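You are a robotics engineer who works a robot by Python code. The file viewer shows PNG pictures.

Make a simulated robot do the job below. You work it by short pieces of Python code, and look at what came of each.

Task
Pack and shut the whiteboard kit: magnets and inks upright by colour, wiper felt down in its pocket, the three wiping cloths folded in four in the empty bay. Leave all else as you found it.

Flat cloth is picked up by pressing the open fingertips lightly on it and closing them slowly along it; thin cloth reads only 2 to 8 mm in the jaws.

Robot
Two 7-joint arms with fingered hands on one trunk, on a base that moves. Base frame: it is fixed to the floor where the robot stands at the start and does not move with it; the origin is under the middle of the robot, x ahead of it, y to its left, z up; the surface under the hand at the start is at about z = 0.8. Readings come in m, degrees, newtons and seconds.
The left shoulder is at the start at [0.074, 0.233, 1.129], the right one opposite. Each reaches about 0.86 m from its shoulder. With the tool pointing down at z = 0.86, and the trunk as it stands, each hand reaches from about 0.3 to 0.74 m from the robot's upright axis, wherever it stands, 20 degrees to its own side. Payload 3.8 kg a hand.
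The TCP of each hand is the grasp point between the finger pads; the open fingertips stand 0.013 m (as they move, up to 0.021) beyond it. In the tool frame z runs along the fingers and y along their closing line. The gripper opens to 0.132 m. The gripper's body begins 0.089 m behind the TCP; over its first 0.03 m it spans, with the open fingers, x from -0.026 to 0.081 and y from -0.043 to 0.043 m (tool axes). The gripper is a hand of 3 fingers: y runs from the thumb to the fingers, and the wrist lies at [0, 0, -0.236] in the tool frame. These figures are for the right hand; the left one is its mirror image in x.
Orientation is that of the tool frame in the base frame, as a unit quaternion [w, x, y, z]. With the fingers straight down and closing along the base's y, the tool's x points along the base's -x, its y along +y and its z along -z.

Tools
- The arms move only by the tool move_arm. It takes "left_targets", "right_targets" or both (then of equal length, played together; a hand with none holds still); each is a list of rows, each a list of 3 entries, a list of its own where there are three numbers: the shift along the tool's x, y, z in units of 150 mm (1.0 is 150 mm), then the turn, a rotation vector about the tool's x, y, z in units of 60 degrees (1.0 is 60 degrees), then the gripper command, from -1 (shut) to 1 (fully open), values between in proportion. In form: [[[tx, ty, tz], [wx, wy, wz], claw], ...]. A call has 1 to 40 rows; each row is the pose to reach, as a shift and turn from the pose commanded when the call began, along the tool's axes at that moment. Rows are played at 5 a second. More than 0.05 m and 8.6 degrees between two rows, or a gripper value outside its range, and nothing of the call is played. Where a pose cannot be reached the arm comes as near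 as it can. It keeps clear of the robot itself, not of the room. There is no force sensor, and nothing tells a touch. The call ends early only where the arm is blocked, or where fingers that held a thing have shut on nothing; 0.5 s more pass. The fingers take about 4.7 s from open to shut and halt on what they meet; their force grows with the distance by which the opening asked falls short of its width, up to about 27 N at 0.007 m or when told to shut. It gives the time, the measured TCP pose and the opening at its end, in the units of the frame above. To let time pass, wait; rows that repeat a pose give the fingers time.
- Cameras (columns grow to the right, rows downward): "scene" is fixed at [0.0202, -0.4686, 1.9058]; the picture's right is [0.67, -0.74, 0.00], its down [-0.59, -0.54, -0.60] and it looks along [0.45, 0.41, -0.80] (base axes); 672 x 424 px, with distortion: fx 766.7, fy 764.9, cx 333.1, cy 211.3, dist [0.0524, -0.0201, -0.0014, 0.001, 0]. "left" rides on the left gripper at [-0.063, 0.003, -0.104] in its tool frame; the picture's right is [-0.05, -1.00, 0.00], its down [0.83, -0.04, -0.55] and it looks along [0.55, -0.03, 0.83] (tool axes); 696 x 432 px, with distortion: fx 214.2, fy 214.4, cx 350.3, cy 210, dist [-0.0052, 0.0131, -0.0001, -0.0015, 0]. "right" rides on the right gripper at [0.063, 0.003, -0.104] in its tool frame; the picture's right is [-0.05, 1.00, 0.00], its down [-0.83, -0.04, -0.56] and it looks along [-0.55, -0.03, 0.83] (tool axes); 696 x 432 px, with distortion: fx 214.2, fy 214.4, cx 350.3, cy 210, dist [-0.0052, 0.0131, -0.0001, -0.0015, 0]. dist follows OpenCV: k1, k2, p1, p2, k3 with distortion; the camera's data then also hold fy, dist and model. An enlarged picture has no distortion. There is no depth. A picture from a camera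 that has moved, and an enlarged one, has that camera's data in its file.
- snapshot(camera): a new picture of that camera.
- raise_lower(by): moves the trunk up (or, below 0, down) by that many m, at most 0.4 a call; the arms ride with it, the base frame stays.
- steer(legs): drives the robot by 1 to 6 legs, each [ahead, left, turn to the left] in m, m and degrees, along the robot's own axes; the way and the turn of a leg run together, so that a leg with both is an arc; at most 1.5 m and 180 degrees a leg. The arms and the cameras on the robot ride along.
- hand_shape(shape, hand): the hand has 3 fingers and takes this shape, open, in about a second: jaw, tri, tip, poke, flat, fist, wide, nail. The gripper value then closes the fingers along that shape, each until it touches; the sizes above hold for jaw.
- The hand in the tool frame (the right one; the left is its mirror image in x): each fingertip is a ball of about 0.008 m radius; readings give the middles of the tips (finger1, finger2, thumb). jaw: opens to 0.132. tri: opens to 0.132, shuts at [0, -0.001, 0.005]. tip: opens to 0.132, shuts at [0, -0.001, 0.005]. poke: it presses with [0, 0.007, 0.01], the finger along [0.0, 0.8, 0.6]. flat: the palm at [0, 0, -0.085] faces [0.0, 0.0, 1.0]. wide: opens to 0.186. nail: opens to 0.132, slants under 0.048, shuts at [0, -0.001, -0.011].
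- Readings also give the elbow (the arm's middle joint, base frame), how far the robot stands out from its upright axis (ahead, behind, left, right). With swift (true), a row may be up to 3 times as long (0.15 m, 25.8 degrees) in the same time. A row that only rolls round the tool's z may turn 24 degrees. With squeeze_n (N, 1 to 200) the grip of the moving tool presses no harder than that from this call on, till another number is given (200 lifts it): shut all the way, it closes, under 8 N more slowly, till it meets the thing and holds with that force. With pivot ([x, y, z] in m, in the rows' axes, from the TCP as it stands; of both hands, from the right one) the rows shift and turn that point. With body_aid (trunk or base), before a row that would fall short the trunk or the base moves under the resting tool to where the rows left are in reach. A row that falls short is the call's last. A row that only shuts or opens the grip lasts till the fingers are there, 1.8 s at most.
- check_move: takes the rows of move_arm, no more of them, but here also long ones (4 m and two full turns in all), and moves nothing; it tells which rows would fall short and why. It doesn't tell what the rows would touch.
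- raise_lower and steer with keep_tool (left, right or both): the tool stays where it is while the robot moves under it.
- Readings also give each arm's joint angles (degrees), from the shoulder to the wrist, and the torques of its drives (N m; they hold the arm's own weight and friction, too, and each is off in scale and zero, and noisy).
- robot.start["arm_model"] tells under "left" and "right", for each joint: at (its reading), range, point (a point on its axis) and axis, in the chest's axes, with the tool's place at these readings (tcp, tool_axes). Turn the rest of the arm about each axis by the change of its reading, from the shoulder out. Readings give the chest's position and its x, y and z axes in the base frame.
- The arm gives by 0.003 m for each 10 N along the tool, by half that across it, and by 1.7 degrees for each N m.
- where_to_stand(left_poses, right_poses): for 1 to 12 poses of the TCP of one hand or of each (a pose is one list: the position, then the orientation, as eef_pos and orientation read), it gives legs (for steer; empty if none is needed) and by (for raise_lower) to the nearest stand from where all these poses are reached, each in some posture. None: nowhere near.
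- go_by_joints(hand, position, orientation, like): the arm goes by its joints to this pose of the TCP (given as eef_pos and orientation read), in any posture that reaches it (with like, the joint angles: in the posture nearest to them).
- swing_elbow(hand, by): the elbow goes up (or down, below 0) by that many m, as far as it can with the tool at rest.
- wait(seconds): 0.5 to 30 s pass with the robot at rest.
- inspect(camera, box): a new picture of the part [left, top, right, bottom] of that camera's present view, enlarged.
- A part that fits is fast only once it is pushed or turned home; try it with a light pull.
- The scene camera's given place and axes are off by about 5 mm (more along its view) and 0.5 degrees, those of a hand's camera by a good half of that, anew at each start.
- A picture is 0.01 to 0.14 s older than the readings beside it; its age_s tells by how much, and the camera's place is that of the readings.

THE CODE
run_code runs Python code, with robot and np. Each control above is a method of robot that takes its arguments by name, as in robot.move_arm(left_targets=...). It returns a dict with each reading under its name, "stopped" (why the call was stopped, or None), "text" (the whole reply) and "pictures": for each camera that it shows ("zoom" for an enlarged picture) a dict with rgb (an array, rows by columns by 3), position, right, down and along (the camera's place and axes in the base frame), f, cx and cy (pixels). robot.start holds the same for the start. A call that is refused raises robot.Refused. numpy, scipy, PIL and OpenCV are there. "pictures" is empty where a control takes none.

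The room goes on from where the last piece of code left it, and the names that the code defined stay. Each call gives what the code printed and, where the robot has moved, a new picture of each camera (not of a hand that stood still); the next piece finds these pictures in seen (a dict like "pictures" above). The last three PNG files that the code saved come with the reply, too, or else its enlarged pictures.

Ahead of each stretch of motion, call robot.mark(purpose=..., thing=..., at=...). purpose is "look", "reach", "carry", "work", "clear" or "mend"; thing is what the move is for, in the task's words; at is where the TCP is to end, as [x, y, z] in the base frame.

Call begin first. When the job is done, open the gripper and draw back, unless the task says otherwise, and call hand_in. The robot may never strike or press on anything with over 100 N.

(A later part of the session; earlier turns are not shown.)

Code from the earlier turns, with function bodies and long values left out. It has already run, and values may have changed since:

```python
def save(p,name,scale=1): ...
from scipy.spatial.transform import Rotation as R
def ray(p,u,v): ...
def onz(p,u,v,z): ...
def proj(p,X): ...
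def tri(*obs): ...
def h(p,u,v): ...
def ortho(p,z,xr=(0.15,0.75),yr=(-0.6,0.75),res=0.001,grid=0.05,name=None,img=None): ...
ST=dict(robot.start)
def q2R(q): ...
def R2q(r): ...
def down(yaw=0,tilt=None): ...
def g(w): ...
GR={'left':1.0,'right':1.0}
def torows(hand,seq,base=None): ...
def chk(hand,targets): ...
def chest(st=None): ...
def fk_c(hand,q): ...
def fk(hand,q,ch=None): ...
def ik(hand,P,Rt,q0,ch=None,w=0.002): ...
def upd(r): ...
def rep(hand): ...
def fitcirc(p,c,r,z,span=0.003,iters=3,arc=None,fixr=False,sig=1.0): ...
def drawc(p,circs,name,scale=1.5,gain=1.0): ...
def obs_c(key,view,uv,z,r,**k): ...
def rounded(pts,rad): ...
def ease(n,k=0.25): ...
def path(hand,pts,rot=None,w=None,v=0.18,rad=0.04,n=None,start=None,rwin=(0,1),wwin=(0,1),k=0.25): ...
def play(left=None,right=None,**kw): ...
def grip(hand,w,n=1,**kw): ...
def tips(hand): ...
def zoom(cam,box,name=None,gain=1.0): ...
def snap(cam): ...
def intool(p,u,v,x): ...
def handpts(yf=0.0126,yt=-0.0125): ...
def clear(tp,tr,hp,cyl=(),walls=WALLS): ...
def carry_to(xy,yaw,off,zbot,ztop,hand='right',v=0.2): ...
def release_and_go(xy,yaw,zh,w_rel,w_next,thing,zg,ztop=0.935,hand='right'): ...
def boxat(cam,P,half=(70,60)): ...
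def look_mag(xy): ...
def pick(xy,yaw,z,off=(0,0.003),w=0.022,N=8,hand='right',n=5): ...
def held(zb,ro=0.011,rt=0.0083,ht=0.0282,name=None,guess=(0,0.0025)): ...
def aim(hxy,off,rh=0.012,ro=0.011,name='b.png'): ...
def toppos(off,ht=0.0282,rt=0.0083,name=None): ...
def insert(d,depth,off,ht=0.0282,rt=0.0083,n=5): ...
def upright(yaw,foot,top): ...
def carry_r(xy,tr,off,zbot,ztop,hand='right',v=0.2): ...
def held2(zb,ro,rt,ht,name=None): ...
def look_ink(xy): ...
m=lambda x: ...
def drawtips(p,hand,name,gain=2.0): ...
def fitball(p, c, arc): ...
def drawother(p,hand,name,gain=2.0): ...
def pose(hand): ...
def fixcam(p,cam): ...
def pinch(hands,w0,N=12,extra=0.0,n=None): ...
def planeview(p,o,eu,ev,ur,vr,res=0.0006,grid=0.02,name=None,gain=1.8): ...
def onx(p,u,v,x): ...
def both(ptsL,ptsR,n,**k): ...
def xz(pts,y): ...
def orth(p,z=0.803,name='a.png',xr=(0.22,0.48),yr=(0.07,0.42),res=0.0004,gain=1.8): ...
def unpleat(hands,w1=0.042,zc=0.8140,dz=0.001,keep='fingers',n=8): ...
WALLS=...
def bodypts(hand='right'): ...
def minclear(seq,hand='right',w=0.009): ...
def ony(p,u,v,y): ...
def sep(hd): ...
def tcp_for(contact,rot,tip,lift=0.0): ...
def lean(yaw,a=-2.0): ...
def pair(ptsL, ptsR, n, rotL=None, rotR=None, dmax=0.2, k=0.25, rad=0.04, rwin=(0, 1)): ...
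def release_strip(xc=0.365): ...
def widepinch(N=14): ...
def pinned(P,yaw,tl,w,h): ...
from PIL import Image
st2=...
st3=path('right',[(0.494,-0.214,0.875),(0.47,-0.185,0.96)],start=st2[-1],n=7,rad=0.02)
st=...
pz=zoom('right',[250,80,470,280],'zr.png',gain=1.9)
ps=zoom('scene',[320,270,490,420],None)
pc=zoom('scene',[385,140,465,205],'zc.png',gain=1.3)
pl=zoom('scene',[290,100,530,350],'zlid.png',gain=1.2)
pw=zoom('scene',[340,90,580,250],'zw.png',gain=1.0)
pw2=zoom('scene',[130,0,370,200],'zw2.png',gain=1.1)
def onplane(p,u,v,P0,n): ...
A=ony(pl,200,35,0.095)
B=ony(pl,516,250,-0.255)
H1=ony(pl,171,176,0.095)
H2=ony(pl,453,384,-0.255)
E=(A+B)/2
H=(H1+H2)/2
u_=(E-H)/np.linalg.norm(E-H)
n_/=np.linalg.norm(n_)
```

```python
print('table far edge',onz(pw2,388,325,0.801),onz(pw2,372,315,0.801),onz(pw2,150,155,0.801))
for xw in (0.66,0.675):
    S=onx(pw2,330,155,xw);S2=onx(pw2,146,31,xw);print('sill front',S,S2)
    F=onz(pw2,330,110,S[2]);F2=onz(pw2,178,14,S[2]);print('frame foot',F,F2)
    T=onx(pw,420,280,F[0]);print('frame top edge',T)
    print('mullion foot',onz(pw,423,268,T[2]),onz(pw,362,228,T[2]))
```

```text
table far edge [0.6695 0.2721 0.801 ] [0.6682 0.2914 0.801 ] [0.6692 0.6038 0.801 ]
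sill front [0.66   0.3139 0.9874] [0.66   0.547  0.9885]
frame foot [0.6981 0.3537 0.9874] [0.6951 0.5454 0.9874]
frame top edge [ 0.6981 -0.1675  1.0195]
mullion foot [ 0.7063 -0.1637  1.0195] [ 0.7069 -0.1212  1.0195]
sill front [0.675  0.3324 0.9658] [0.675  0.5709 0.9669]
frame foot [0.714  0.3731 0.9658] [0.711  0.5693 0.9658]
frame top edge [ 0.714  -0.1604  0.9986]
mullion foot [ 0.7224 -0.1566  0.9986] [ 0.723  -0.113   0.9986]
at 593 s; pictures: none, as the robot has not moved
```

```python
HX,HZ,LY=0.578,0.893,-0.08
def lidpt(th,r,n,y=LY):
    t=np.radians(th);return np.array([HX-r*np.cos(t)+n*np.sin(t),y,HZ+r*np.sin(t)+n*np.cos(t)])
def rota(al,be=0):
    a=np.radians(al);z=np.array([np.sin(a),0,-np.cos(a)]);y=np.array([-np.cos(a),0,-np.sin(a)]);x=np.cross(y,z)
    return R.from_matrix(np.c_[x,y,z])*R.from_euler('y',-be,degrees=True)
print(rota(30,20).as_matrix().round(2))
def cage(th,al,w,rf,nf,be=0):
    Rr=rota(al,be);h=(w+0.017)/2
    return (lidpt(th,rf,nf)-Rr.apply([0,h,0.005]),Rr,g(w))
def lidco(th,P):
    t=np.radians(th);d=np.asarray(P)-[HX,0,HZ];return np.array([-d[...,0]*np.cos(t)+d[...,2]*np.sin(t),d[...,0]*np.sin(t)+d[...,2]*np.cos(t)]).T
KEY=np.array([[104.8,30,0.05,0.129,-0.0165],[90,30,0.028,0.150,-0.016],[75,30,0.02,0.160,-0.014],[60,30,0.02,0.168,-0.013],[30,36,0.02,0.180,-0.011],[10,40,0.02,0.185,-0.009],[0,42,0.02,0.185,-0.009]])
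q=np.array(ST['right_joint angles'])
for be in (0,20,35):
    print('beta',be);q=np.array(ST['right_joint angles'])
    for k in KEY:
        c=cage(*k,be=be);q,e,er=ik('right',c[0],c[1],q);h=(k[2]+0.017)/2
        print(k[0],c[0].round(3),q.round(0),round(e,4),round(er,1),'thumb',lidco(k[0],c[0]+c[1].apply([0,-h,0.004])).round(3))
```

```text
[[ 0.17 -0.87  0.47]
 [-0.94 -0.    0.34]
 [-0.3  -0.5  -0.81]]
beta 0
104.8 [ 0.622 -0.08   1.043] [ 133.   74. -105.   85.  -83.   61.   38.] 0.0 0.0 thumb [0.177 0.03 ]
90.0 [ 0.579 -0.08   1.059] [ 137.   81. -105.   95.  -85.   64.   43.] 0.0 0.0 thumb [0.173 0.022]
75.0 [ 0.537 -0.08   1.058] [ 139.   87. -106.  106.  -88.   65.   48.] 0.0 0.0 thumb [0.171 0.021]
60.0 [ 0.496 -0.08   1.046] [ 140.   92. -106.  116.  -91.   66.   53.] 0.0 0.0 thumb [0.169 0.024]
30.0 [ 0.429 -0.08   0.988] [ 135.  104. -109.  138. -110.   62.   69.] 0.0 0.0 thumb [0.166 0.023]
10.0 [ 0.405 -0.08   0.932] [ 156.  101. -147.  144. -135.   53.   86.] 0.0021 0.5 thumb [0.162 0.02 ]
0.0 [ 0.403 -0.08   0.9  ] [ 146.   98. -147.  144. -149.   51.   97.] 0.0046 1.0 thumb [0.158 0.017]
beta 20
104.8 [ 0.622 -0.082  1.043] [124.  80. -98.  78. -60.  54.  13.] 0.0 0.0 thumb [0.177 0.03 ]
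90.0 [ 0.579 -0.082  1.058] [128.  87. -99.  89. -63.  55.  19.] 0.0 0.0 thumb [0.173 0.023]
75.0 [ 0.537 -0.082  1.057] [129.  94. -99. 100. -66.  55.  24.] 0.0 0.0 thumb [0.17  0.021]
60.0 [ 0.496 -0.082  1.045] [130. 101. -99. 110. -70.  54.  28.] 0.0 0.0 thumb [0.169 0.024]
30.0 [ 0.429 -0.082  0.988] [ 125.  114. -104.  130.  -86.   41.   36.] 0.0 0.0 thumb [0.166 0.023]
10.0 [ 0.405 -0.082  0.932] [ 119.  117. -112.  137. -108.   28.   48.] 0.0 0.0 thumb [0.162 0.02 ]
0.0 [ 0.404 -0.082  0.9  ] [ 116.  114. -118.  138. -129.   22.   63.] 0.0 0.0 thumb [0.158 0.016]
beta 35
104.8 [ 0.622 -0.083  1.042] [114.  80. -89.  68. -41.  58.  -7.] 0.0 0.0 thumb [0.177 0.03 ]
90.0 [ 0.579 -0.083  1.058] [116.  88. -90.  81. -43.  56.  -2.] 0.0 0.0 thumb [0.173 0.023]
75.0 [ 0.537 -0.083  1.057] [117.  95. -90.  92. -45.  54.   2.] 0.0 0.0 thumb [0.17  0.022]
60.0 [ 0.497 -0.083  1.045] [116. 102. -91. 102. -46.  51.   3.] 0.0 0.0 thumb [0.169 0.024]
30.0 [ 0.429 -0.083  0.988] [111. 115. -97. 121. -49.  34.  -4.] 0.0 0.0 thumb [0.166 0.023]
10.0 [ 0.406 -0.083  0.931] [ 108.  117. -107.  127.  -45.   20.  -18.] 0.0 0.0 thumb [0.162 0.02 ]
0.0 [ 0.404 -0.083  0.899] [ 109.  114. -116.  127.  -34.   13.  -35.] 0.0 0.0 thumb [0.158 0.016]
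at 593 s; pictures: none, as the robot has not moved
```

```python
BE=15
KEY=np.array([[104.8,30,0.05,0.129,-0.0165],[90,30,0.028,0.150,-0.016],[75,30,0.02,0.160,-0.014],[60,30,0.02,0.168,-0.013],[30,32,0.022,0.179,-0.012],[10,34,0.03,0.185,-0.011],[0,35,0.032,0.185,-0.011]])
def keyat(th):
    return [th]+[np.interp(-th,-KEY[:,0],KEY[:,j]) for j in range(1,5)]
def lidclear(th,tp,tr,w):
    h=(w+0.017)/2;hp=np.r_[handpts(h,-h),bodypts('right')];P=tp+tr.apply(hp[:,:3]);L=lidco(th,P);Q=np.c_[L,P[:,1]]
    out=[]
    for lo,hi in [((0,0,-0.255),(0.171,0.003,0.095)),((0.171,0,-0.11),(0.193,0.003,-0.05)),((0.183,0.003,-0.11),(0.193,0.017,-0.05))]:
        out.append((np.linalg.norm(np.maximum(np.maximum(np.array(lo)-Q,Q-np.array(hi)),0),axis=1)-hp[:,3]).min())
    return np.round(out,4),round(float((P[:,0]+hp[:,3]).max()),4),round(float(clear(tp,tr,hp,(),WALLS[:7])),4)
c0=cage(*KEY[0],be=BE)
u0=lidpt(104.8,1,0)-lidpt(104.8,0,0);n0=lidpt(104.8,0,1)-lidpt(104.8,0,0)
above=c0[0]+0.036*u0
app=path('right',[(0.50,-0.14,1.05),above-0.06*n0+0.002*u0,above],rot=c0[1],w=0.05,n=14,rad=0.025,rwin=(0,0.7),wwin=(0,0.7))
for s_ in app: print(s_[0].round(3),lidclear(104.8,s_[0],s_[1],0.05))
print('hook',lidclear(104.8,c0[0],c0[1],0.05))
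sw=[cage(*keyat(th),be=BE) for th in np.linspace(104.8,0,22)]
for th,s_ in zip(np.linspace(104.8,0,22),sw): print(round(th),s_[0].round(3),lidclear(th,s_[0],s_[1],keyat(th)[2]))
print(chk('right',[(s[0],s[1]) for s in app+sw]))
```

```text
[ 0.471 -0.183  0.963] (array([0.0731, 0.1194, 0.1258]), 0.5317, 0.062)
[ 0.474 -0.178  0.972] (array([0.0732, 0.1166, 0.1233]), 0.5333, 0.0707)
[ 0.479 -0.171  0.987] (array([0.0735, 0.1064, 0.1137]), 0.536, 0.0852)
[ 0.486 -0.16   1.009] (array([0.0741, 0.0964, 0.1019]), 0.5397, 0.1056)
[ 0.493 -0.15   1.03 ] (array([0.0748, 0.0881, 0.0939]), 0.5431, 0.1261)
[ 0.504 -0.138  1.049] (array([0.0718, 0.077 , 0.0812]), 0.5516, 0.1459)
[ 0.52  -0.124  1.062] (array([0.0615, 0.0629, 0.0666]), 0.5656, 0.1565)
[ 0.537 -0.11   1.073] (array([0.0494, 0.0485, 0.0515]), 0.5811, 0.1607)
[ 0.555 -0.096  1.084] (array([0.0435, 0.0359, 0.0389]), 0.5965, 0.1629)
[ 0.576 -0.085  1.09 ] (array([0.039 , 0.0228, 0.0253]), 0.617, 0.1653)
[ 0.6   -0.081  1.087] (array([0.0343, 0.0123, 0.0127]), 0.6412, 0.1603)
[ 0.617 -0.081  1.082] (array([0.0206, 0.016 , 0.0117]), 0.6583, 0.1556)
[ 0.627 -0.081  1.079] (array([0.0099, 0.0116, 0.014 ]), 0.6685, 0.1536)
[ 0.631 -0.081  1.078] (array([0.0063, 0.0085, 0.0158]), 0.6719, 0.1531)
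hook (array([0.0063, 0.0117, 0.0004]), 0.6627, 0.1173)
105 [ 0.622 -0.081  1.043] (array([0.0063, 0.0117, 0.0004]), 0.6627, 0.1173)
100 [ 0.608 -0.081  1.049] (array([0.0063, 0.0128, 0.0005]), 0.6468, 0.1244)
95 [ 0.594 -0.081  1.054] (array([ 0.0064,  0.013 , -0.    ]), 0.6296, 0.1313)
90 [ 0.579 -0.081  1.058] (array([ 0.0064,  0.012 , -0.0017]), 0.6113, 0.1377)
85 [ 0.565 -0.081  1.059] (array([ 0.006 ,  0.012 , -0.0006]), 0.5965, 0.1405)
80 [ 0.551 -0.081  1.059] (array([0.0056, 0.0114, 0.0002]), 0.5814, 0.1433)
75 [ 0.536 -0.081  1.057] (array([0.0052, 0.0088, 0.0006]), 0.566, 0.1461)
70 [ 0.523 -0.081  1.055] (array([0.0051, 0.0071, 0.0027]), 0.5525, 0.1448)
65 [ 0.509 -0.081  1.051] (array([0.0051, 0.0058, 0.0045]), 0.539, 0.1409)
60 [ 0.496 -0.081  1.045] (array([0.005, 0.005, 0.006]), 0.5258, 0.1356)
55 [ 0.483 -0.081  1.038] (array([0.0047, 0.0046, 0.0077]), 0.5132, 0.1284)
50 [ 0.471 -0.081  1.03 ] (array([0.0047, 0.0042, 0.0092]), 0.5011, 0.12)
45 [ 0.46  -0.081  1.021] (array([0.005 , 0.0037, 0.008 ]), 0.4897, 0.1098)
40 [ 0.449 -0.081  1.01 ] (array([0.0054, 0.0033, 0.0071]), 0.479, 0.0966)
35 [ 0.44  -0.081  0.999] (array([0.0058, 0.0029, 0.0062]), 0.4692, 0.0832)
30 [ 0.431 -0.081  0.986] (array([0.0065, 0.0025, 0.0056]), 0.4604, 0.0696)
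25 [ 0.424 -0.081  0.974] (array([0.0071, 0.0019, 0.0049]), 0.4541, 0.0559)
20 [ 0.418 -0.081  0.96 ] (array([0.0079, 0.0008, 0.0037]), 0.4489, 0.0418)
15 [ 0.414 -0.081  0.946] (array([ 0.0088, -0.0002,  0.0027]), 0.4449, 0.0277)
10 [ 0.411 -0.081  0.931] (array([ 0.0098, -0.001 ,  0.0019]), 0.4421, 0.0147)
5 [ 0.41  -0.081  0.916] (array([ 0.0085, -0.0019,  0.0009]), 0.4413, 0.005)
0 [ 0.41  -0.081  0.9  ] (array([ 0.0061, -0.0028, -0.0001]), 0.4419, 0.0042)
every row is in reach
right fingertips at the last pose, as now bent (base frame): [[0.396, -0.092, 0.879], [0.392, -0.069, 0.885], [0.431, -0.081, 0.91]]
at 593 s; pictures: scene
```

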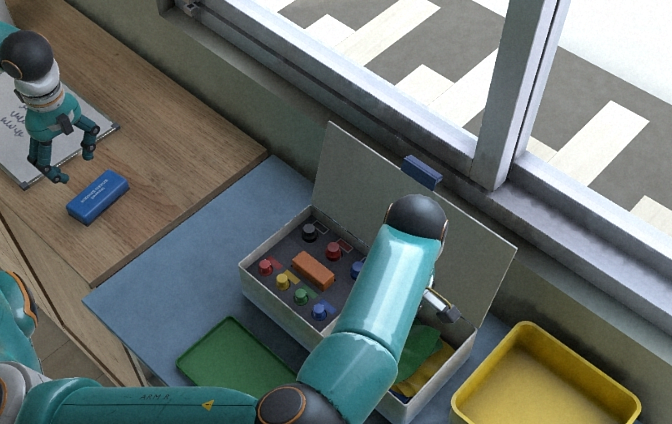

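```python
KEY[0]=[104.8,30,0.058,0.124,-0.019]
c0=cage(*KEY[0],be=BE);above=c0[0]+0.036*u0
print(lidclear(104.8,c0[0],c0[1],0.058),lidclear(104.8,above,c0[1],0.058))
pre=above-0.045*n0+0.002*u0
robot.mark(purpose='reach',thing='lid of the whiteboard kit (its blue tab)',at=[float(v) for v in c0[0]])
play(right=path('right',[(0.50,-0.14,1.05),pre],rot=c0[1],w=0.058,n=11,rad=0.03))
```

```text
(array([0.0088, 0.0134, 0.0026]), 0.6656, 0.1127) (array([0.0088, 0.0134, 0.0183]), 0.6748, 0.1484)
right t 595.6 pos [ 0.5873 -0.0805  1.0881] err_mm [-0.3  0.8 -0.8] rot [-11.7 -35.   91.4] w 0.0578
at 596 s; pictures: scene, right
```

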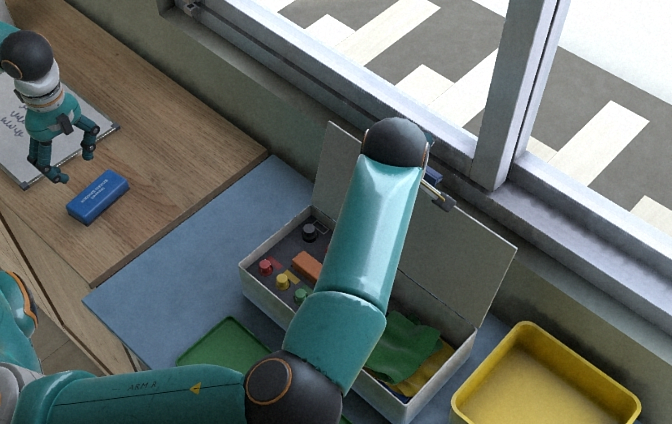

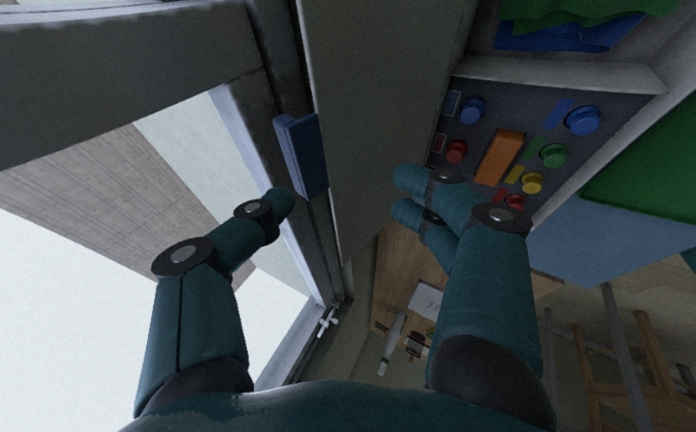

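```python
pt=zoom('right',[240,95,370,215],'zt.png',gain=2.2)
pk=zoom('right',[410,0,696,230],'zk.png',gain=2.0)
zoom('scene',[350,290,480,410],'zs.png',gain=1.4)
p=seen['right']
print(tri((p,317,113),(pc,386,332)),tri((p,328,188),(pc,177,192)),tri((p,288,126),(pc,415,254)),tri((p,306,200),(pc,200,117)),tri((p,273,120),(pc,449,232)))
print(tri((p,341,263),(pl,200,35)))
```

```text
(array([ 0.6072, -0.1233,  1.079 ]), [0.0014, 0.0014]) (array([ 0.6196, -0.0574,  1.0636]), [0.0023, 0.0023]) (array([ 0.6217, -0.1178,  1.0867]), [0.0005, 0.0005]) (array([ 0.6272, -0.0567,  1.0815]), [0.0025, 0.0025]) (array([ 0.6309, -0.1194,  1.0872]), [0.0002, 0.0002])
(array([0.6283, 0.0907, 1.0533]), [0.0016, 0.0016])
at 596 s; pictures: zt.png, zk.png, zs.png
```

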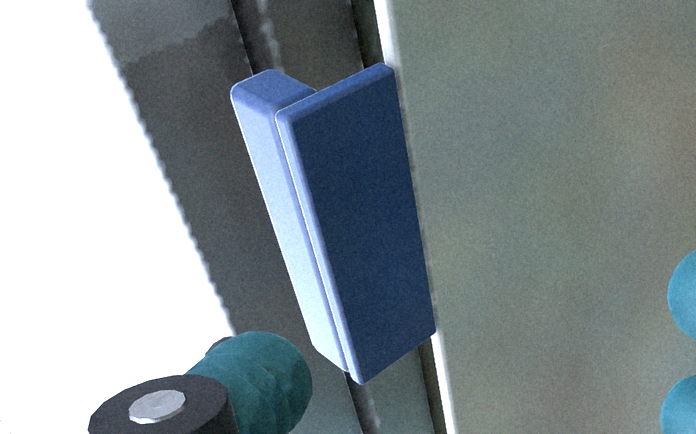

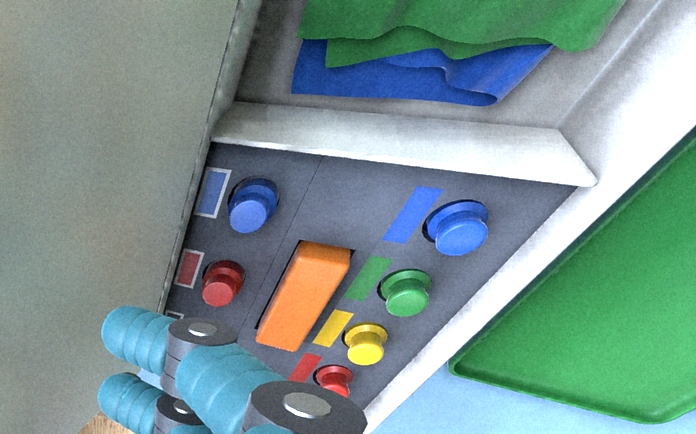

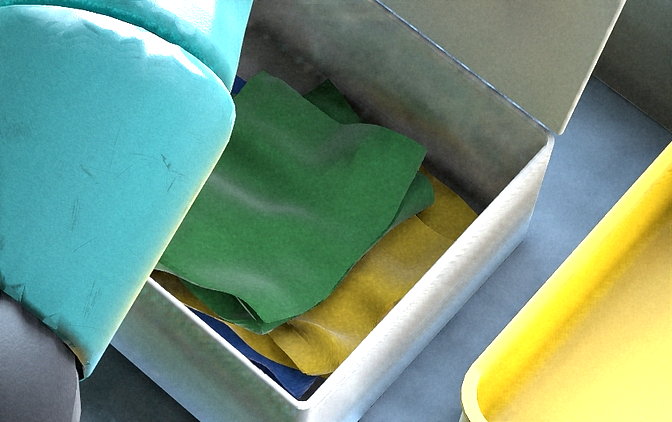

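```python
for hw in (0.028,0.03,0.032):
  for yc in (-0.08,-0.084):
    out=[ony(pt,390,65,yc-hw),ony(pt,436,332,yc+hw),ony(pt,288,118,yc-hw),ony(pt,360,383,yc+hw),ony(pt,231,92,yc-hw),ony(pt,313,343,yc+hw),ony(pt,272,70,yc-hw)]
    print(hw,yc,[lidco(104.8,o).round(4).tolist() for o in out])
# box checks
p=seen['right']
print('divider front',onz(pk,596,182,0.878),'divider back',onz(pk,212,135,0.878))
for q in [(250,30),(215,125),(185,220),(165,300)]: print('hinge',onz(pk,*q,0.893))
print('lid far corner',ony(p,341,263,0.095),lidco(104.8,ony(p,341,263,0.095)))
```

```text
0.028 -0.08 [[0.1626, 0.0085], [0.1679, 0.0004], [0.1857, 0.0072], [0.1894, 0.0009], [0.1867, 0.0228], [0.1886, 0.0187], [0.1772, 0.0241]]
0.028 -0.084 [[0.1679, 0.0012], [0.1706, -0.0032], [0.1895, 0.0], [0.1913, -0.0026], [0.1904, 0.0146], [0.1905, 0.0146], [0.1816, 0.0158]]
0.03 -0.08 [[0.1652, 0.0048], [0.1666, 0.0021], [0.1876, 0.0036], [0.1885, 0.0027], [0.1886, 0.0187], [0.1876, 0.0208], [0.1794, 0.0199]]
0.03 -0.084 [[0.1706, -0.0025], [0.1692, -0.0014], [0.1914, -0.0036], [0.1904, -0.0008], [0.1923, 0.0105], [0.1896, 0.0167], [0.1838, 0.0116]]
0.032 -0.08 [[0.1679, 0.0012], [0.1653, 0.0039], [0.1895, 0.0], [0.1875, 0.0045], [0.1904, 0.0146], [0.1867, 0.0229], [0.1816, 0.0158]]
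0.032 -0.084 [[0.1732, -0.0061], [0.1679, 0.0004], [0.1934, -0.0072], [0.1894, 0.0009], [0.1942, 0.0064], [0.1886, 0.0187], [0.186, 0.0075]]
divider front [ 0.4149 -0.0873  0.878 ] divider back [ 0.574  -0.0889  0.878 ]
hinge [ 0.5682 -0.1353  0.893 ]
hinge [ 0.572  -0.0979  0.893 ]
hinge [ 0.5744 -0.0468  0.893 ]
hinge [0.5736 0.0124 0.893 ]
lid far corner [0.6312 0.095  1.0524] [0.1677 0.0107]
at 596 s; pictures: none, as the robot has not moved
```

```python
hook=c0[0]-0.002*u0
s=path('right',[above+0.001*u0,hook],n=8,rad=0.012)
for q in s: print(lidclear(104.8,q[0],q[1],0.058))
robot.mark(purpose='reach',thing='lid of the whiteboard kit (thumb behind its tab)',at=[float(v) for v in hook])
play(right=s,squeeze_n=14)
robot.mark(purpose='work',thing='lid of the whiteboard kit (swing it shut)',at=[0.41,-0.081,0.9])
ths=[103,100,96.5,93,89,85,81,78]
sw=[cage(*keyat(th),be=BE) for th in ths]
sw=[(a-0.002*(lidpt(th,1,0)-lidpt(th,0,0)),b,c) for (a,b,c),th in zip(sw,ths)]
play(right=sw)
print(ST['right_fingertips'],ST['right_joint torques'])
```

```text
(array([0.0355, 0.0141, 0.0153]), 0.6349, 0.1592)
(array([0.0348, 0.0128, 0.0128]), 0.6445, 0.1562)
(array([0.0275, 0.0164, 0.0127]), 0.6573, 0.1528)
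(array([0.0144, 0.0181, 0.0147]), 0.6696, 0.149)
(array([0.0089, 0.0214, 0.0112]), 0.672, 0.1372)
(array([0.0089, 0.0204, 0.007 ]), 0.6686, 0.124)
(array([0.0089, 0.0145, 0.0035]), 0.6661, 0.1142)
(array([0.0089, 0.0124, 0.0015]), 0.6653, 0.1109)
right t 597.6 pos [ 0.6205 -0.0816  1.0387] err_mm [-0.4 -0.3 -0. ] rot [-11.8 -35.   91.4] w 0.0582
right t 599.8 pos [ 0.5468 -0.081   1.057 ] err_mm [1.  0.3 0.6] rot [-12.1 -34.8  91.1] w 0.0192
[[0.012, 0.0172, 0.0049], [-0.0126, 0.015, 0.0039], [-0.0004, -0.0151, 0.0033]] [13.53, -0.31, 7.9, -2.49, 0.08, -1.15, -0.11]
at 600 s; pictures: scene, right
```

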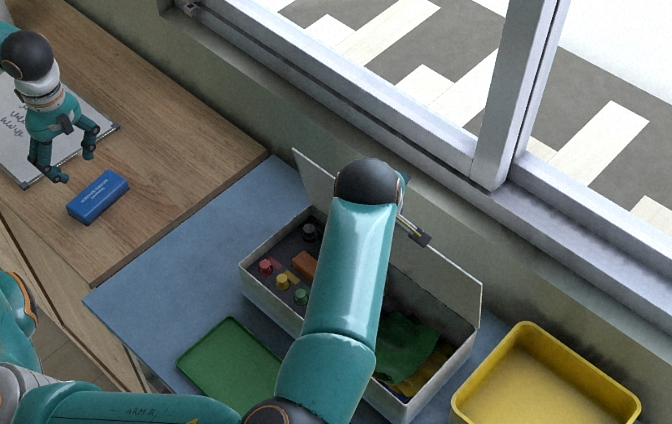

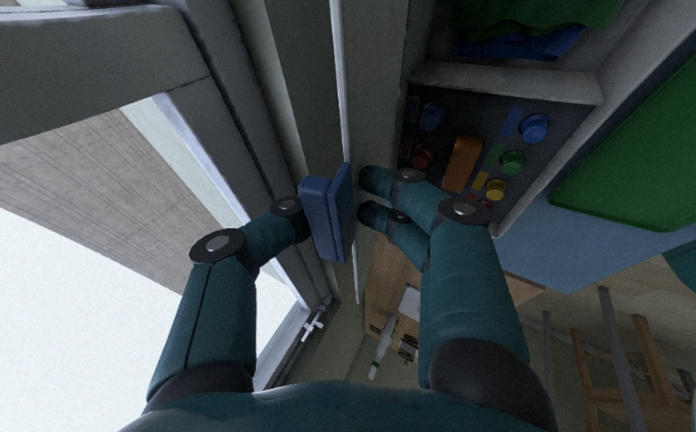

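```python
ths=78-(78-10)*np.array(ease(14,0.2))
sw=[cage(*keyat(th),be=BE) for th in ths]
sw=[(a-0.002*(lidpt(th,1,0)-lidpt(th,0,0)),b,c) for (a,b,c),th in zip(sw,ths)]
play(right=sw)
print(ST['right_fingertips'],ST['right_joint torques'])
zoom('right',[250,110,470,290],'zr.png',gain=1.8)
```

```text
right t 603.1 pos [ 0.4119 -0.0815  0.9299] err_mm [-0.8 -0.2 -1.2] rot [-15.1 -38.8  91. ] w 0.0302
[[0.0123, 0.0215, 0.0057], [-0.0129, 0.0213, 0.0037], [-0.0006, -0.0211, 0.0028]] [6.44, -0.08, 5.45, -0.49, -0.16, -0.59, -0.04]
at 603 s; pictures: scene, right, zr.png
```

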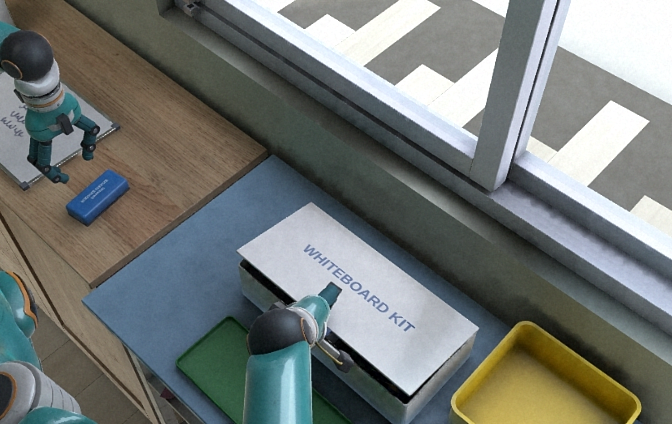

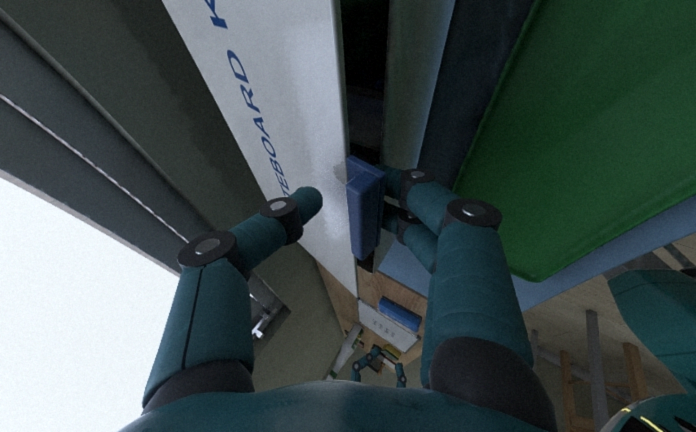

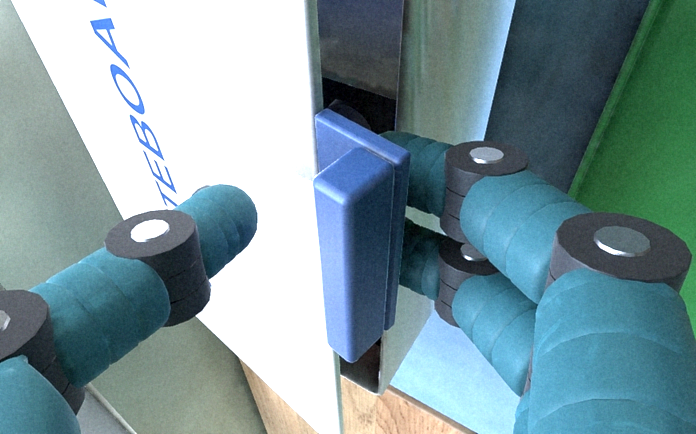

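```python
p0,r0=pose('right')
print([ (p0+r0.apply(t)).round(4) for t in ST['right_fingertips']])
Rf=rota(35,BE);w=0.034;h=(w+0.017)/2
def tcp_thumb(x,z): return np.array([x,-0.081,z])-Rf.apply([0,-h,0.004])
end=tcp_thumb(0.4315,0.902)
print(end,[ (end+Rf.apply(t)).round(4) for t in ([0.012,h,0.005],[-0.012,h,0.005])])
s=path('right',[(end[0]+0.0005,end[1],0.917),end],rot=Rf,w=w,n=8,rad=0.005)
print([round(float(clear(q[0],q[1],np.r_[handpts(h,-h),bodypts('right')],(),WALLS[:1])),4) for q in s])
play(right=s)
print(ST['right_fingertips'],ST['right_joint torques'])
zoom('right',[250,110,470,290],'zr.png',gain=1.5)
zoom('scene',[220,190,500,424],'zs.png',gain=1.1)
```

```text
[array([ 0.3991, -0.0918,  0.9105]), array([ 0.3944, -0.0681,  0.9178]), array([ 0.4308, -0.0802,  0.9397])]
[ 0.4084 -0.082   0.8905] [array([ 0.3921, -0.0923,  0.8694]), array([ 0.3885, -0.0692,  0.8745])]
[0.0115, 0.0088, 0.0069, 0.0067, 0.0068, 0.0069, 0.0069, 0.0069]
right t 605.0 pos [ 0.4087 -0.0817  0.8938] err_mm [0.3 0.3 3.3] rot [-16.7 -39.   90.9] w 0.033
[[0.0118, 0.0255, 0.0057], [-0.0123, 0.0248, 0.0059], [0.0002, -0.0269, 0.0042]] [4.18, 0.73, 3.09, 0.19, 0.02, 0.02, -0.01]
at 605 s; pictures: scene, right, zr.png, zs.png
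```

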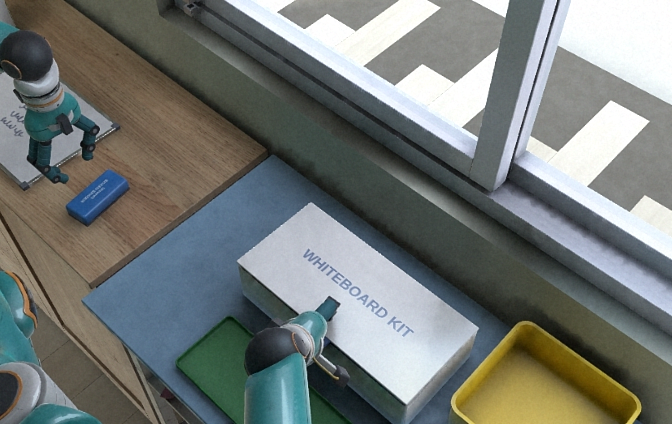

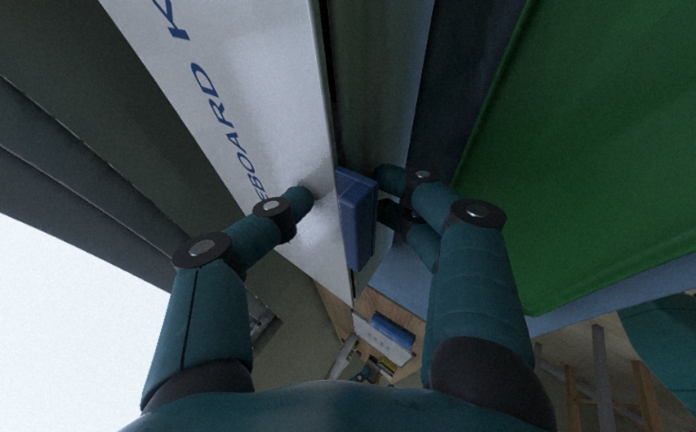

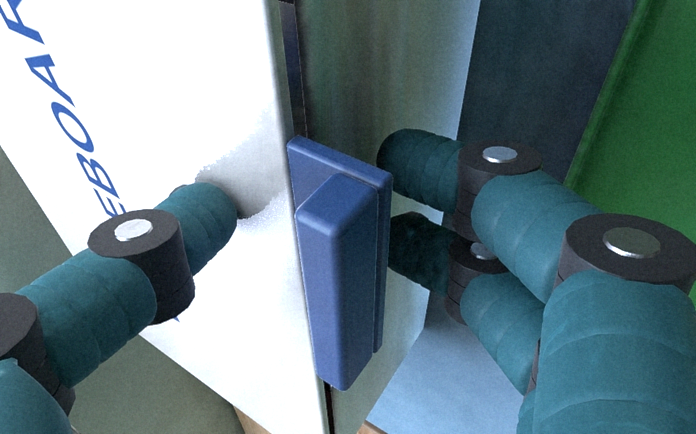

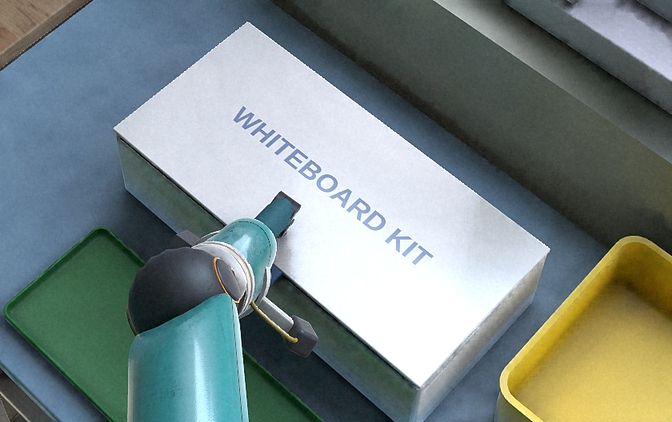

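```python
pg=zoom('right',[300,0,380,100],'zg.png',gain=2.0)
zoom('scene',[380,365,450,424],'zs.png',gain=1.2)
zoom('scene',[228,240,290,300],'zs2.png',gain=1.2)
p0,r0=pose('right');print([(p0+r0.apply(t)).round(4) for t in ST['right_fingertips']])
```

```text
[array([ 0.3928, -0.0917,  0.8721]), array([ 0.39  , -0.0683,  0.8773]), array([ 0.433 , -0.0808,  0.906 ])]
at 605 s; pictures: zg.png, zs.png, zs2.png
```

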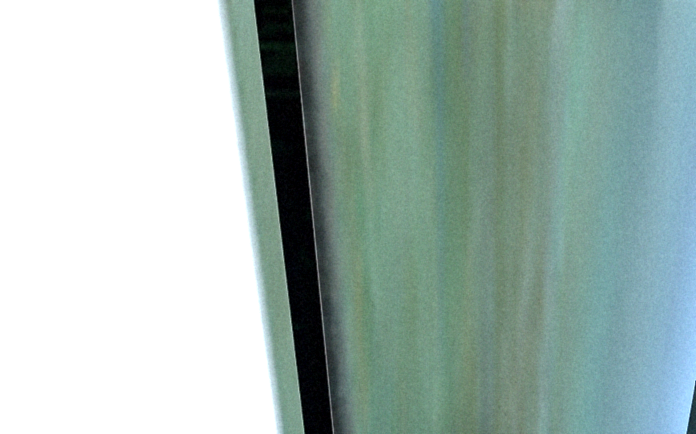

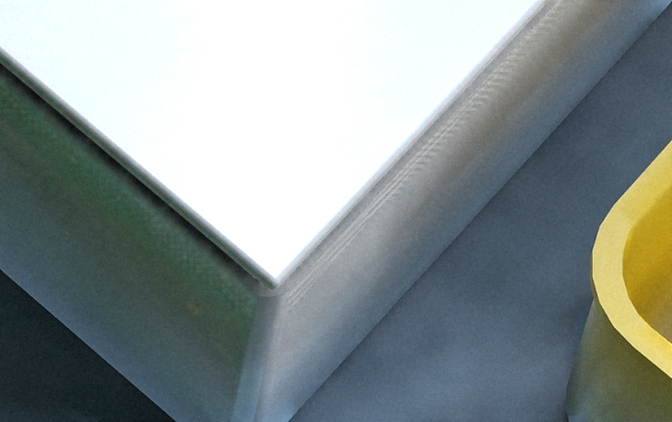

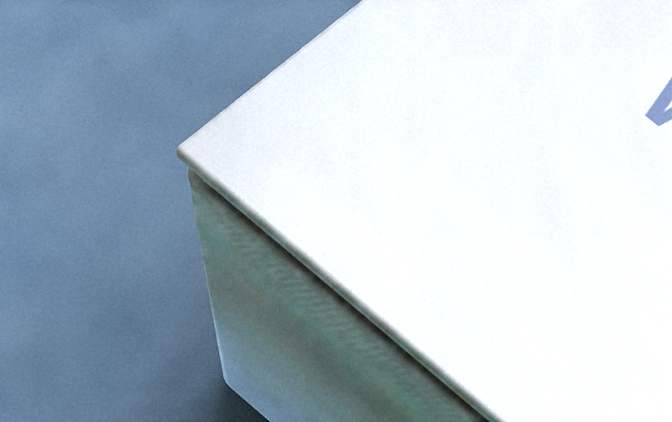

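```python
robot.mark(purpose='work',thing='lid of the whiteboard kit (press till the catch clicks)',at=[0.4087,-0.0817,0.888])
p0,r0=pose('right')
s=[(p0+[0,0,-0.002*(i+1)],r0,GR['right']) for i in range(5)]
r=play(right=s,squeeze_n=200);print(r['stopped'])
p1,r1=pose('right');print([(p1+r1.apply(t)).round(4) for t in ST['right_fingertips']],ST['right_fingertips'],ST['right_joint torques'])
pg2=zoom('right',[300,0,380,100],'zg.png',gain=2.0)
zoom('scene',[228,240,290,300],'zs2.png',gain=1.2)
```

```text
right t 606.3 pos [ 0.4081 -0.0819  0.8885] err_mm [-0.6 -0.2  4.7] rot [-17.3 -39.9  90.9] w 0.0337
None
[array([ 0.3926, -0.0919,  0.8665]), array([ 0.3896, -0.0685,  0.8717]), array([ 0.4322, -0.081 ,  0.9011])] [[0.0118, 0.0255, 0.0057], [-0.0123, 0.0248, 0.0059], [0.0002, -0.0269, 0.0042]] [1.35, -0.39, 0.53, -0.01, 0.49, 0.83, 0.09]
at 606 s; pictures: scene, right, zg.png, zs2.png
```

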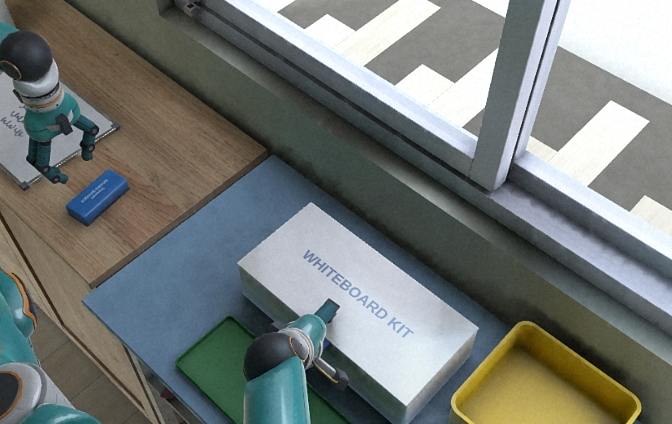

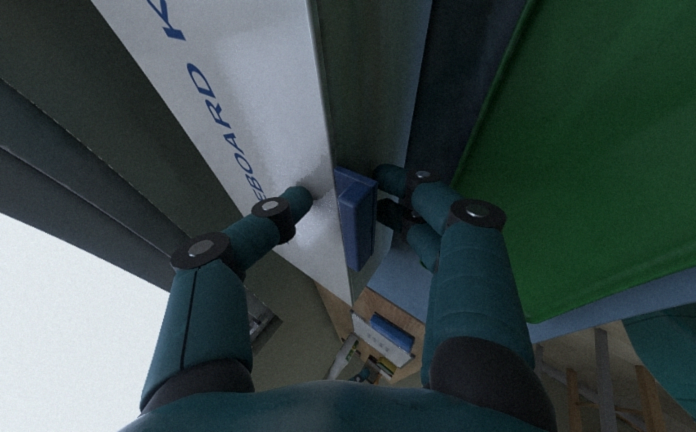

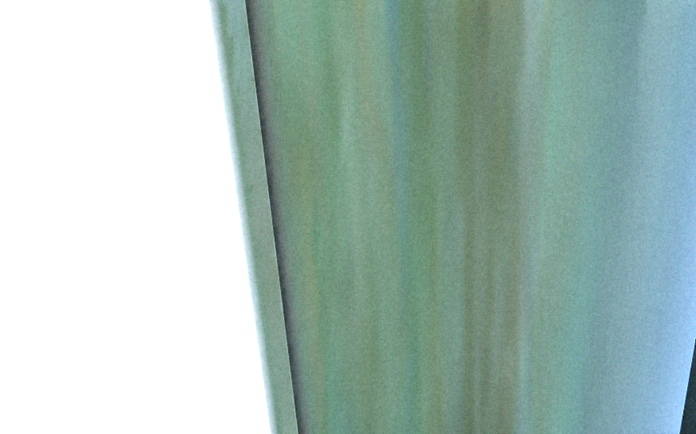

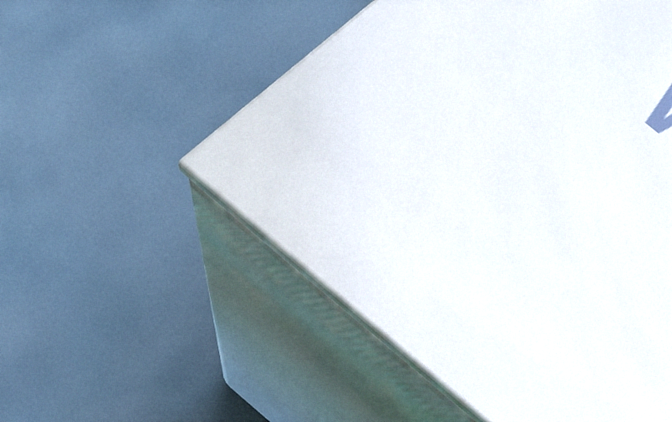

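```python
cmd=end+[0,0,-0.010]
pm=pose('right')[0]
s=[(cmd+[0,0,0.005],Rf,g(0.04)),(pm+[0,0,0.001],Rf,g(0.05)),(pm+[-0.004,0,0.003],Rf,g(0.06)),(pm+[-0.012,0,0.006],Rf,g(0.068)),(pm+[-0.024,0,0.014],Rf,g(0.07))]
s+=path('right',[pm+[-0.04,0,0.035],(0.335,-0.14,0.985)],rot=rota(18,10),w=0.09,start=s[-1],n=8,rad=0.02)
for q in s: print(q[0].round(3),lidclear(0,q[0],q[1],(q[2]+1)/2*0.132))
print(robot.check_move(right_targets=torows('right',s,base=(cmd,Rf)))['text'][:200])
```

```text
[ 0.408 -0.082  0.886] (array([-0.0061,  0.0143,  0.0171]), 0.4429, 0.004)
[ 0.408 -0.082  0.89 ] (array([0.0008, 0.0151, 0.0177]), 0.4463, 0.0108)
[ 0.404 -0.082  0.892] (array([0.0056, 0.0194, 0.0221]), 0.4464, 0.0156)
[ 0.396 -0.082  0.894] (array([0.0109, 0.0247, 0.0275]), 0.4417, 0.0209)
[ 0.384 -0.082  0.902] (array([0.0195, 0.0236, 0.0226]), 0.4305, 0.0254)
[ 0.381 -0.082  0.906] (array([0.0235, 0.0265, 0.0233]), 0.4289, 0.0288)
[ 0.373 -0.083  0.918] (array([0.0343, 0.0349, 0.0262]), 0.4222, 0.0384)
[ 0.363 -0.091  0.933] (array([0.0476, 0.0476, 0.0352]), 0.4153, 0.0516)
[ 0.356 -0.103  0.946] (array([0.0594, 0.0591, 0.0456]), 0.411, 0.0633)
[ 0.349 -0.115  0.959] (array([0.0711, 0.0705, 0.0566]), 0.4067, 0.0751)
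[ 0.342 -0.128  0.972] (array([0.0828, 0.083 , 0.0693]), 0.4024, 0.0868)
[ 0.337 -0.137  0.982] (array([0.0917, 0.0932, 0.0798]), 0.3994, 0.0956)
[ 0.335 -0.14   0.985] (array([0.0947, 0.097 , 0.0836]), 0.3991, 0.0987)
every row is in reach
right fingertips at the last pose, as now bent (base frame): [[0.314, -0.15, 0.971], [0.313, -0.126, 0.974], [0.362, -0.139, 0.99]]
at 606 s; pictures: scene
```

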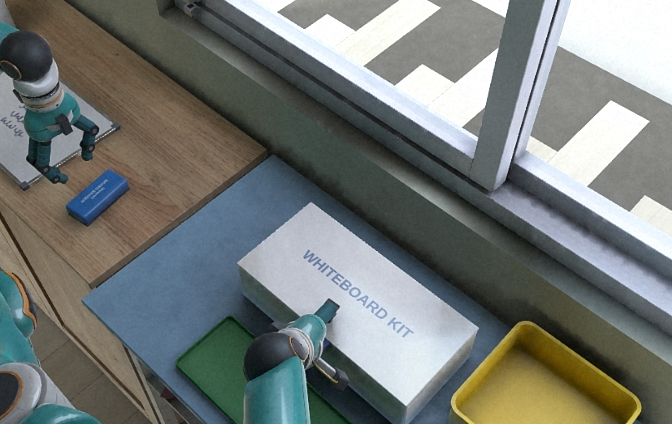

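```python
robot.mark(purpose='clear',thing='lid of the whiteboard kit (let go and draw back)',at=[0.335,-0.14,0.985])
s=s[:5]+path('right',[pm+[-0.04,0,0.035],(0.335,-0.14,0.985)],rot=rota(18,10),w=0.132,start=s[4],n=11,rad=0.02)
sl=path('left',[(0.33,0.43,0.985)],w=0.132,n=len(s))
r=upd(robot.move_arm(right_targets=torows('right',s,base=(cmd,Rf)),left_targets=torows('left',sl)))
GR['right']=s[-1][2];GR['left']=sl[-1][2]
print(r['stopped'],pose('right')[0],pose('left')[0],ST['right_width'],ST['left_width'])
zoom('scene',[228,240,290,300],'zs2.png',gain=1.2)
zoom('scene',[380,365,450,424],'zs.png',gain=1.2)
zoom('right',[150,60,400,330],'zr.png',gain=1.6)
```

```text
None [ 0.3349 -0.1394  0.9857] [0.331  0.4296 0.9849] 0.132 0.132
at 610 s; pictures: scene, right, left, zs2.png, zs.png, zr.png
```

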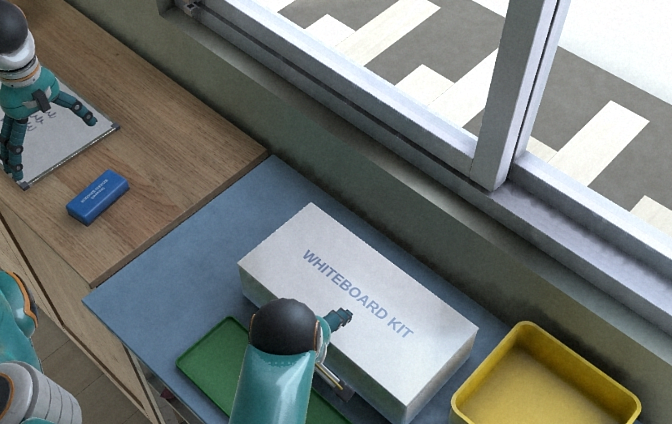

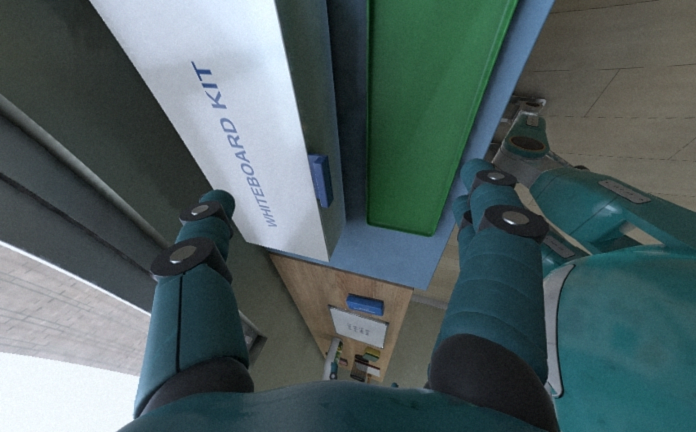

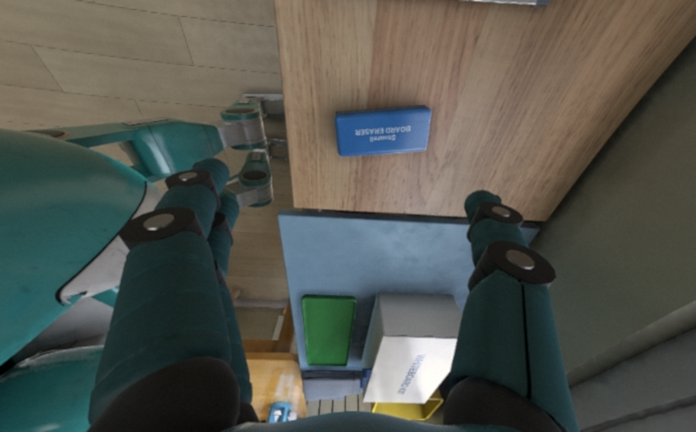

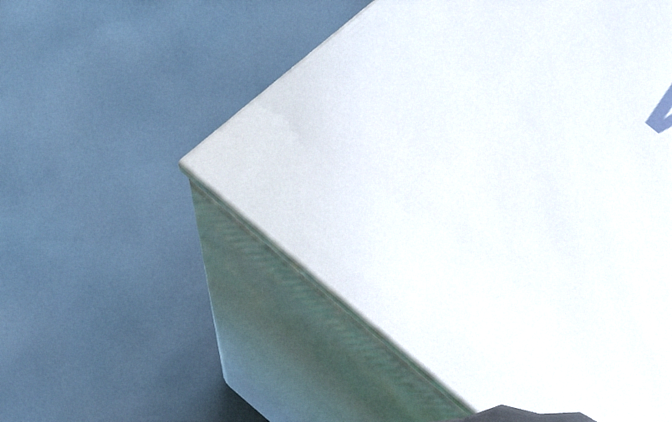

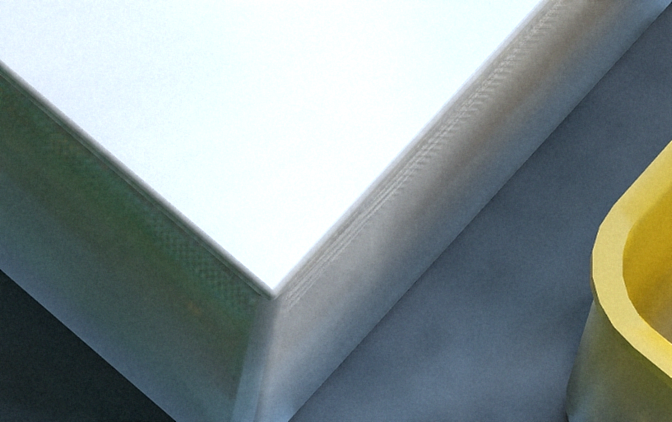

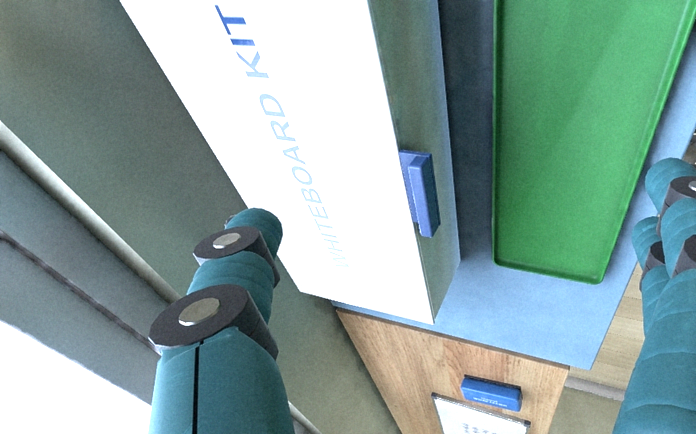

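```python
a=np.asarray(robot.start['pictures']['scene']['rgb']).astype('uint8');b=np.asarray(snap('scene')['rgb']).astype('uint8')
Image.fromarray(np.vstack([a,b])).save('cmp.png')
Image.fromarray(((a.astype(int)+b.astype(int))//2).astype('uint8')).resize((1344,848)).save('blend.png')
```

```text
at 610 s; pictures: cmp.png, blend.png
```

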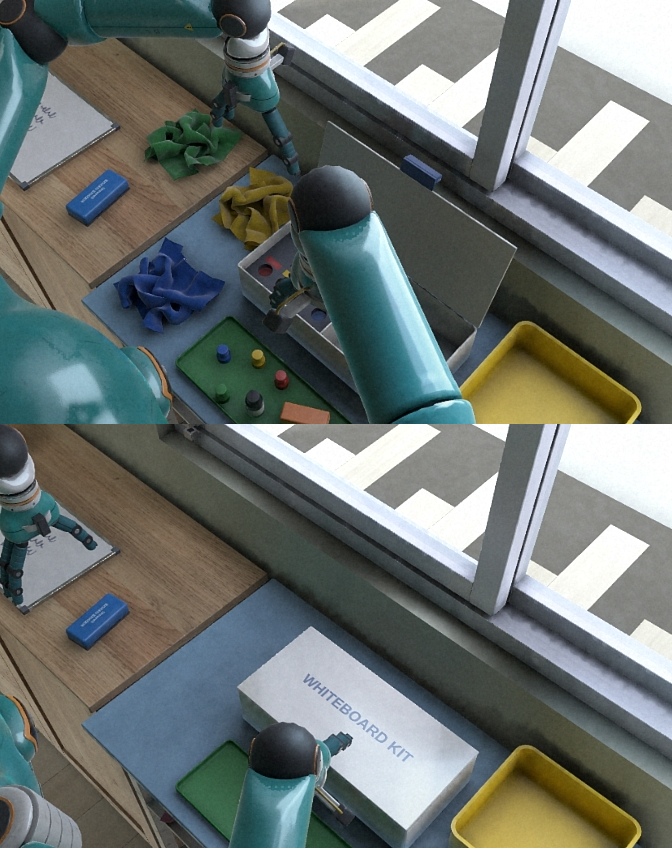

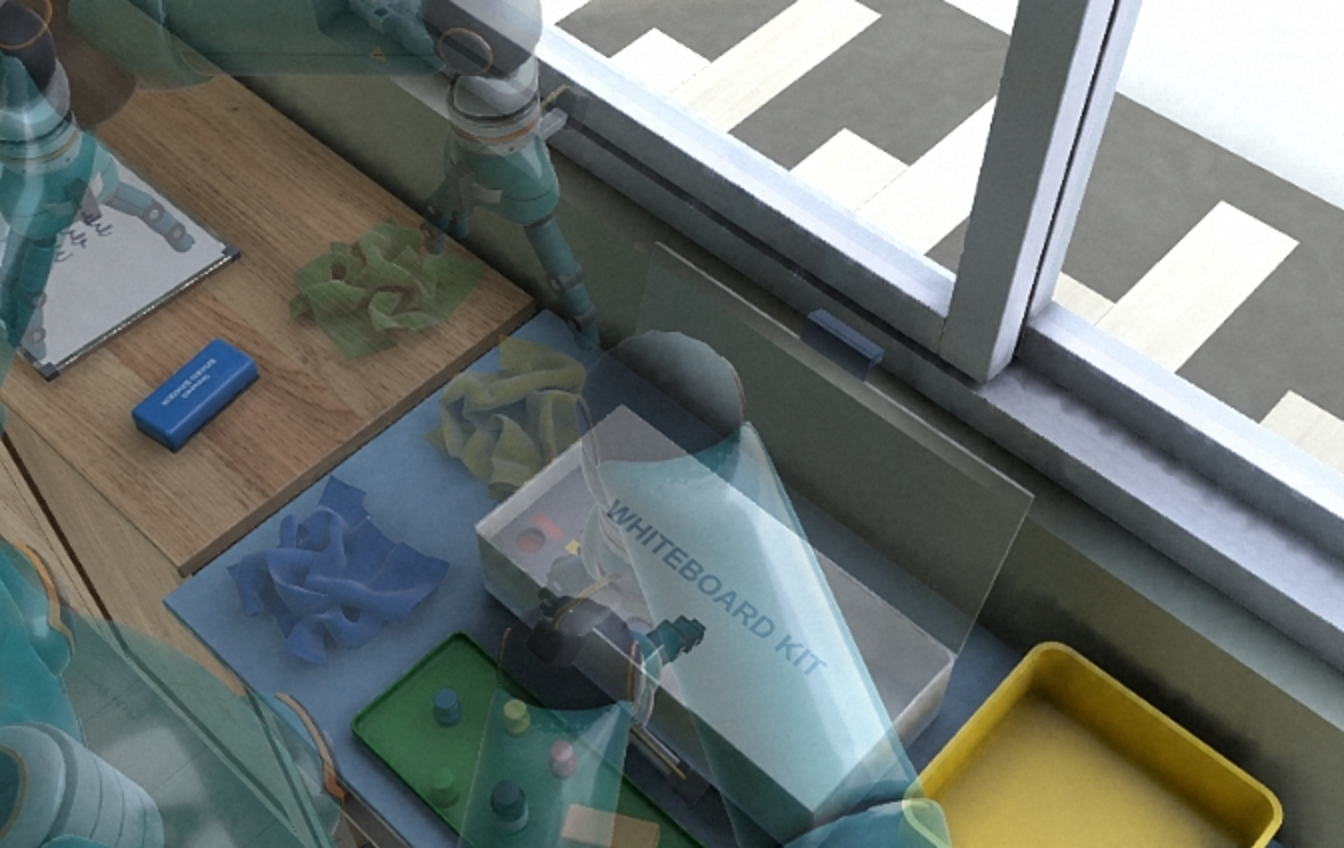

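Request:
hand_in()

```text
Handed in.
```

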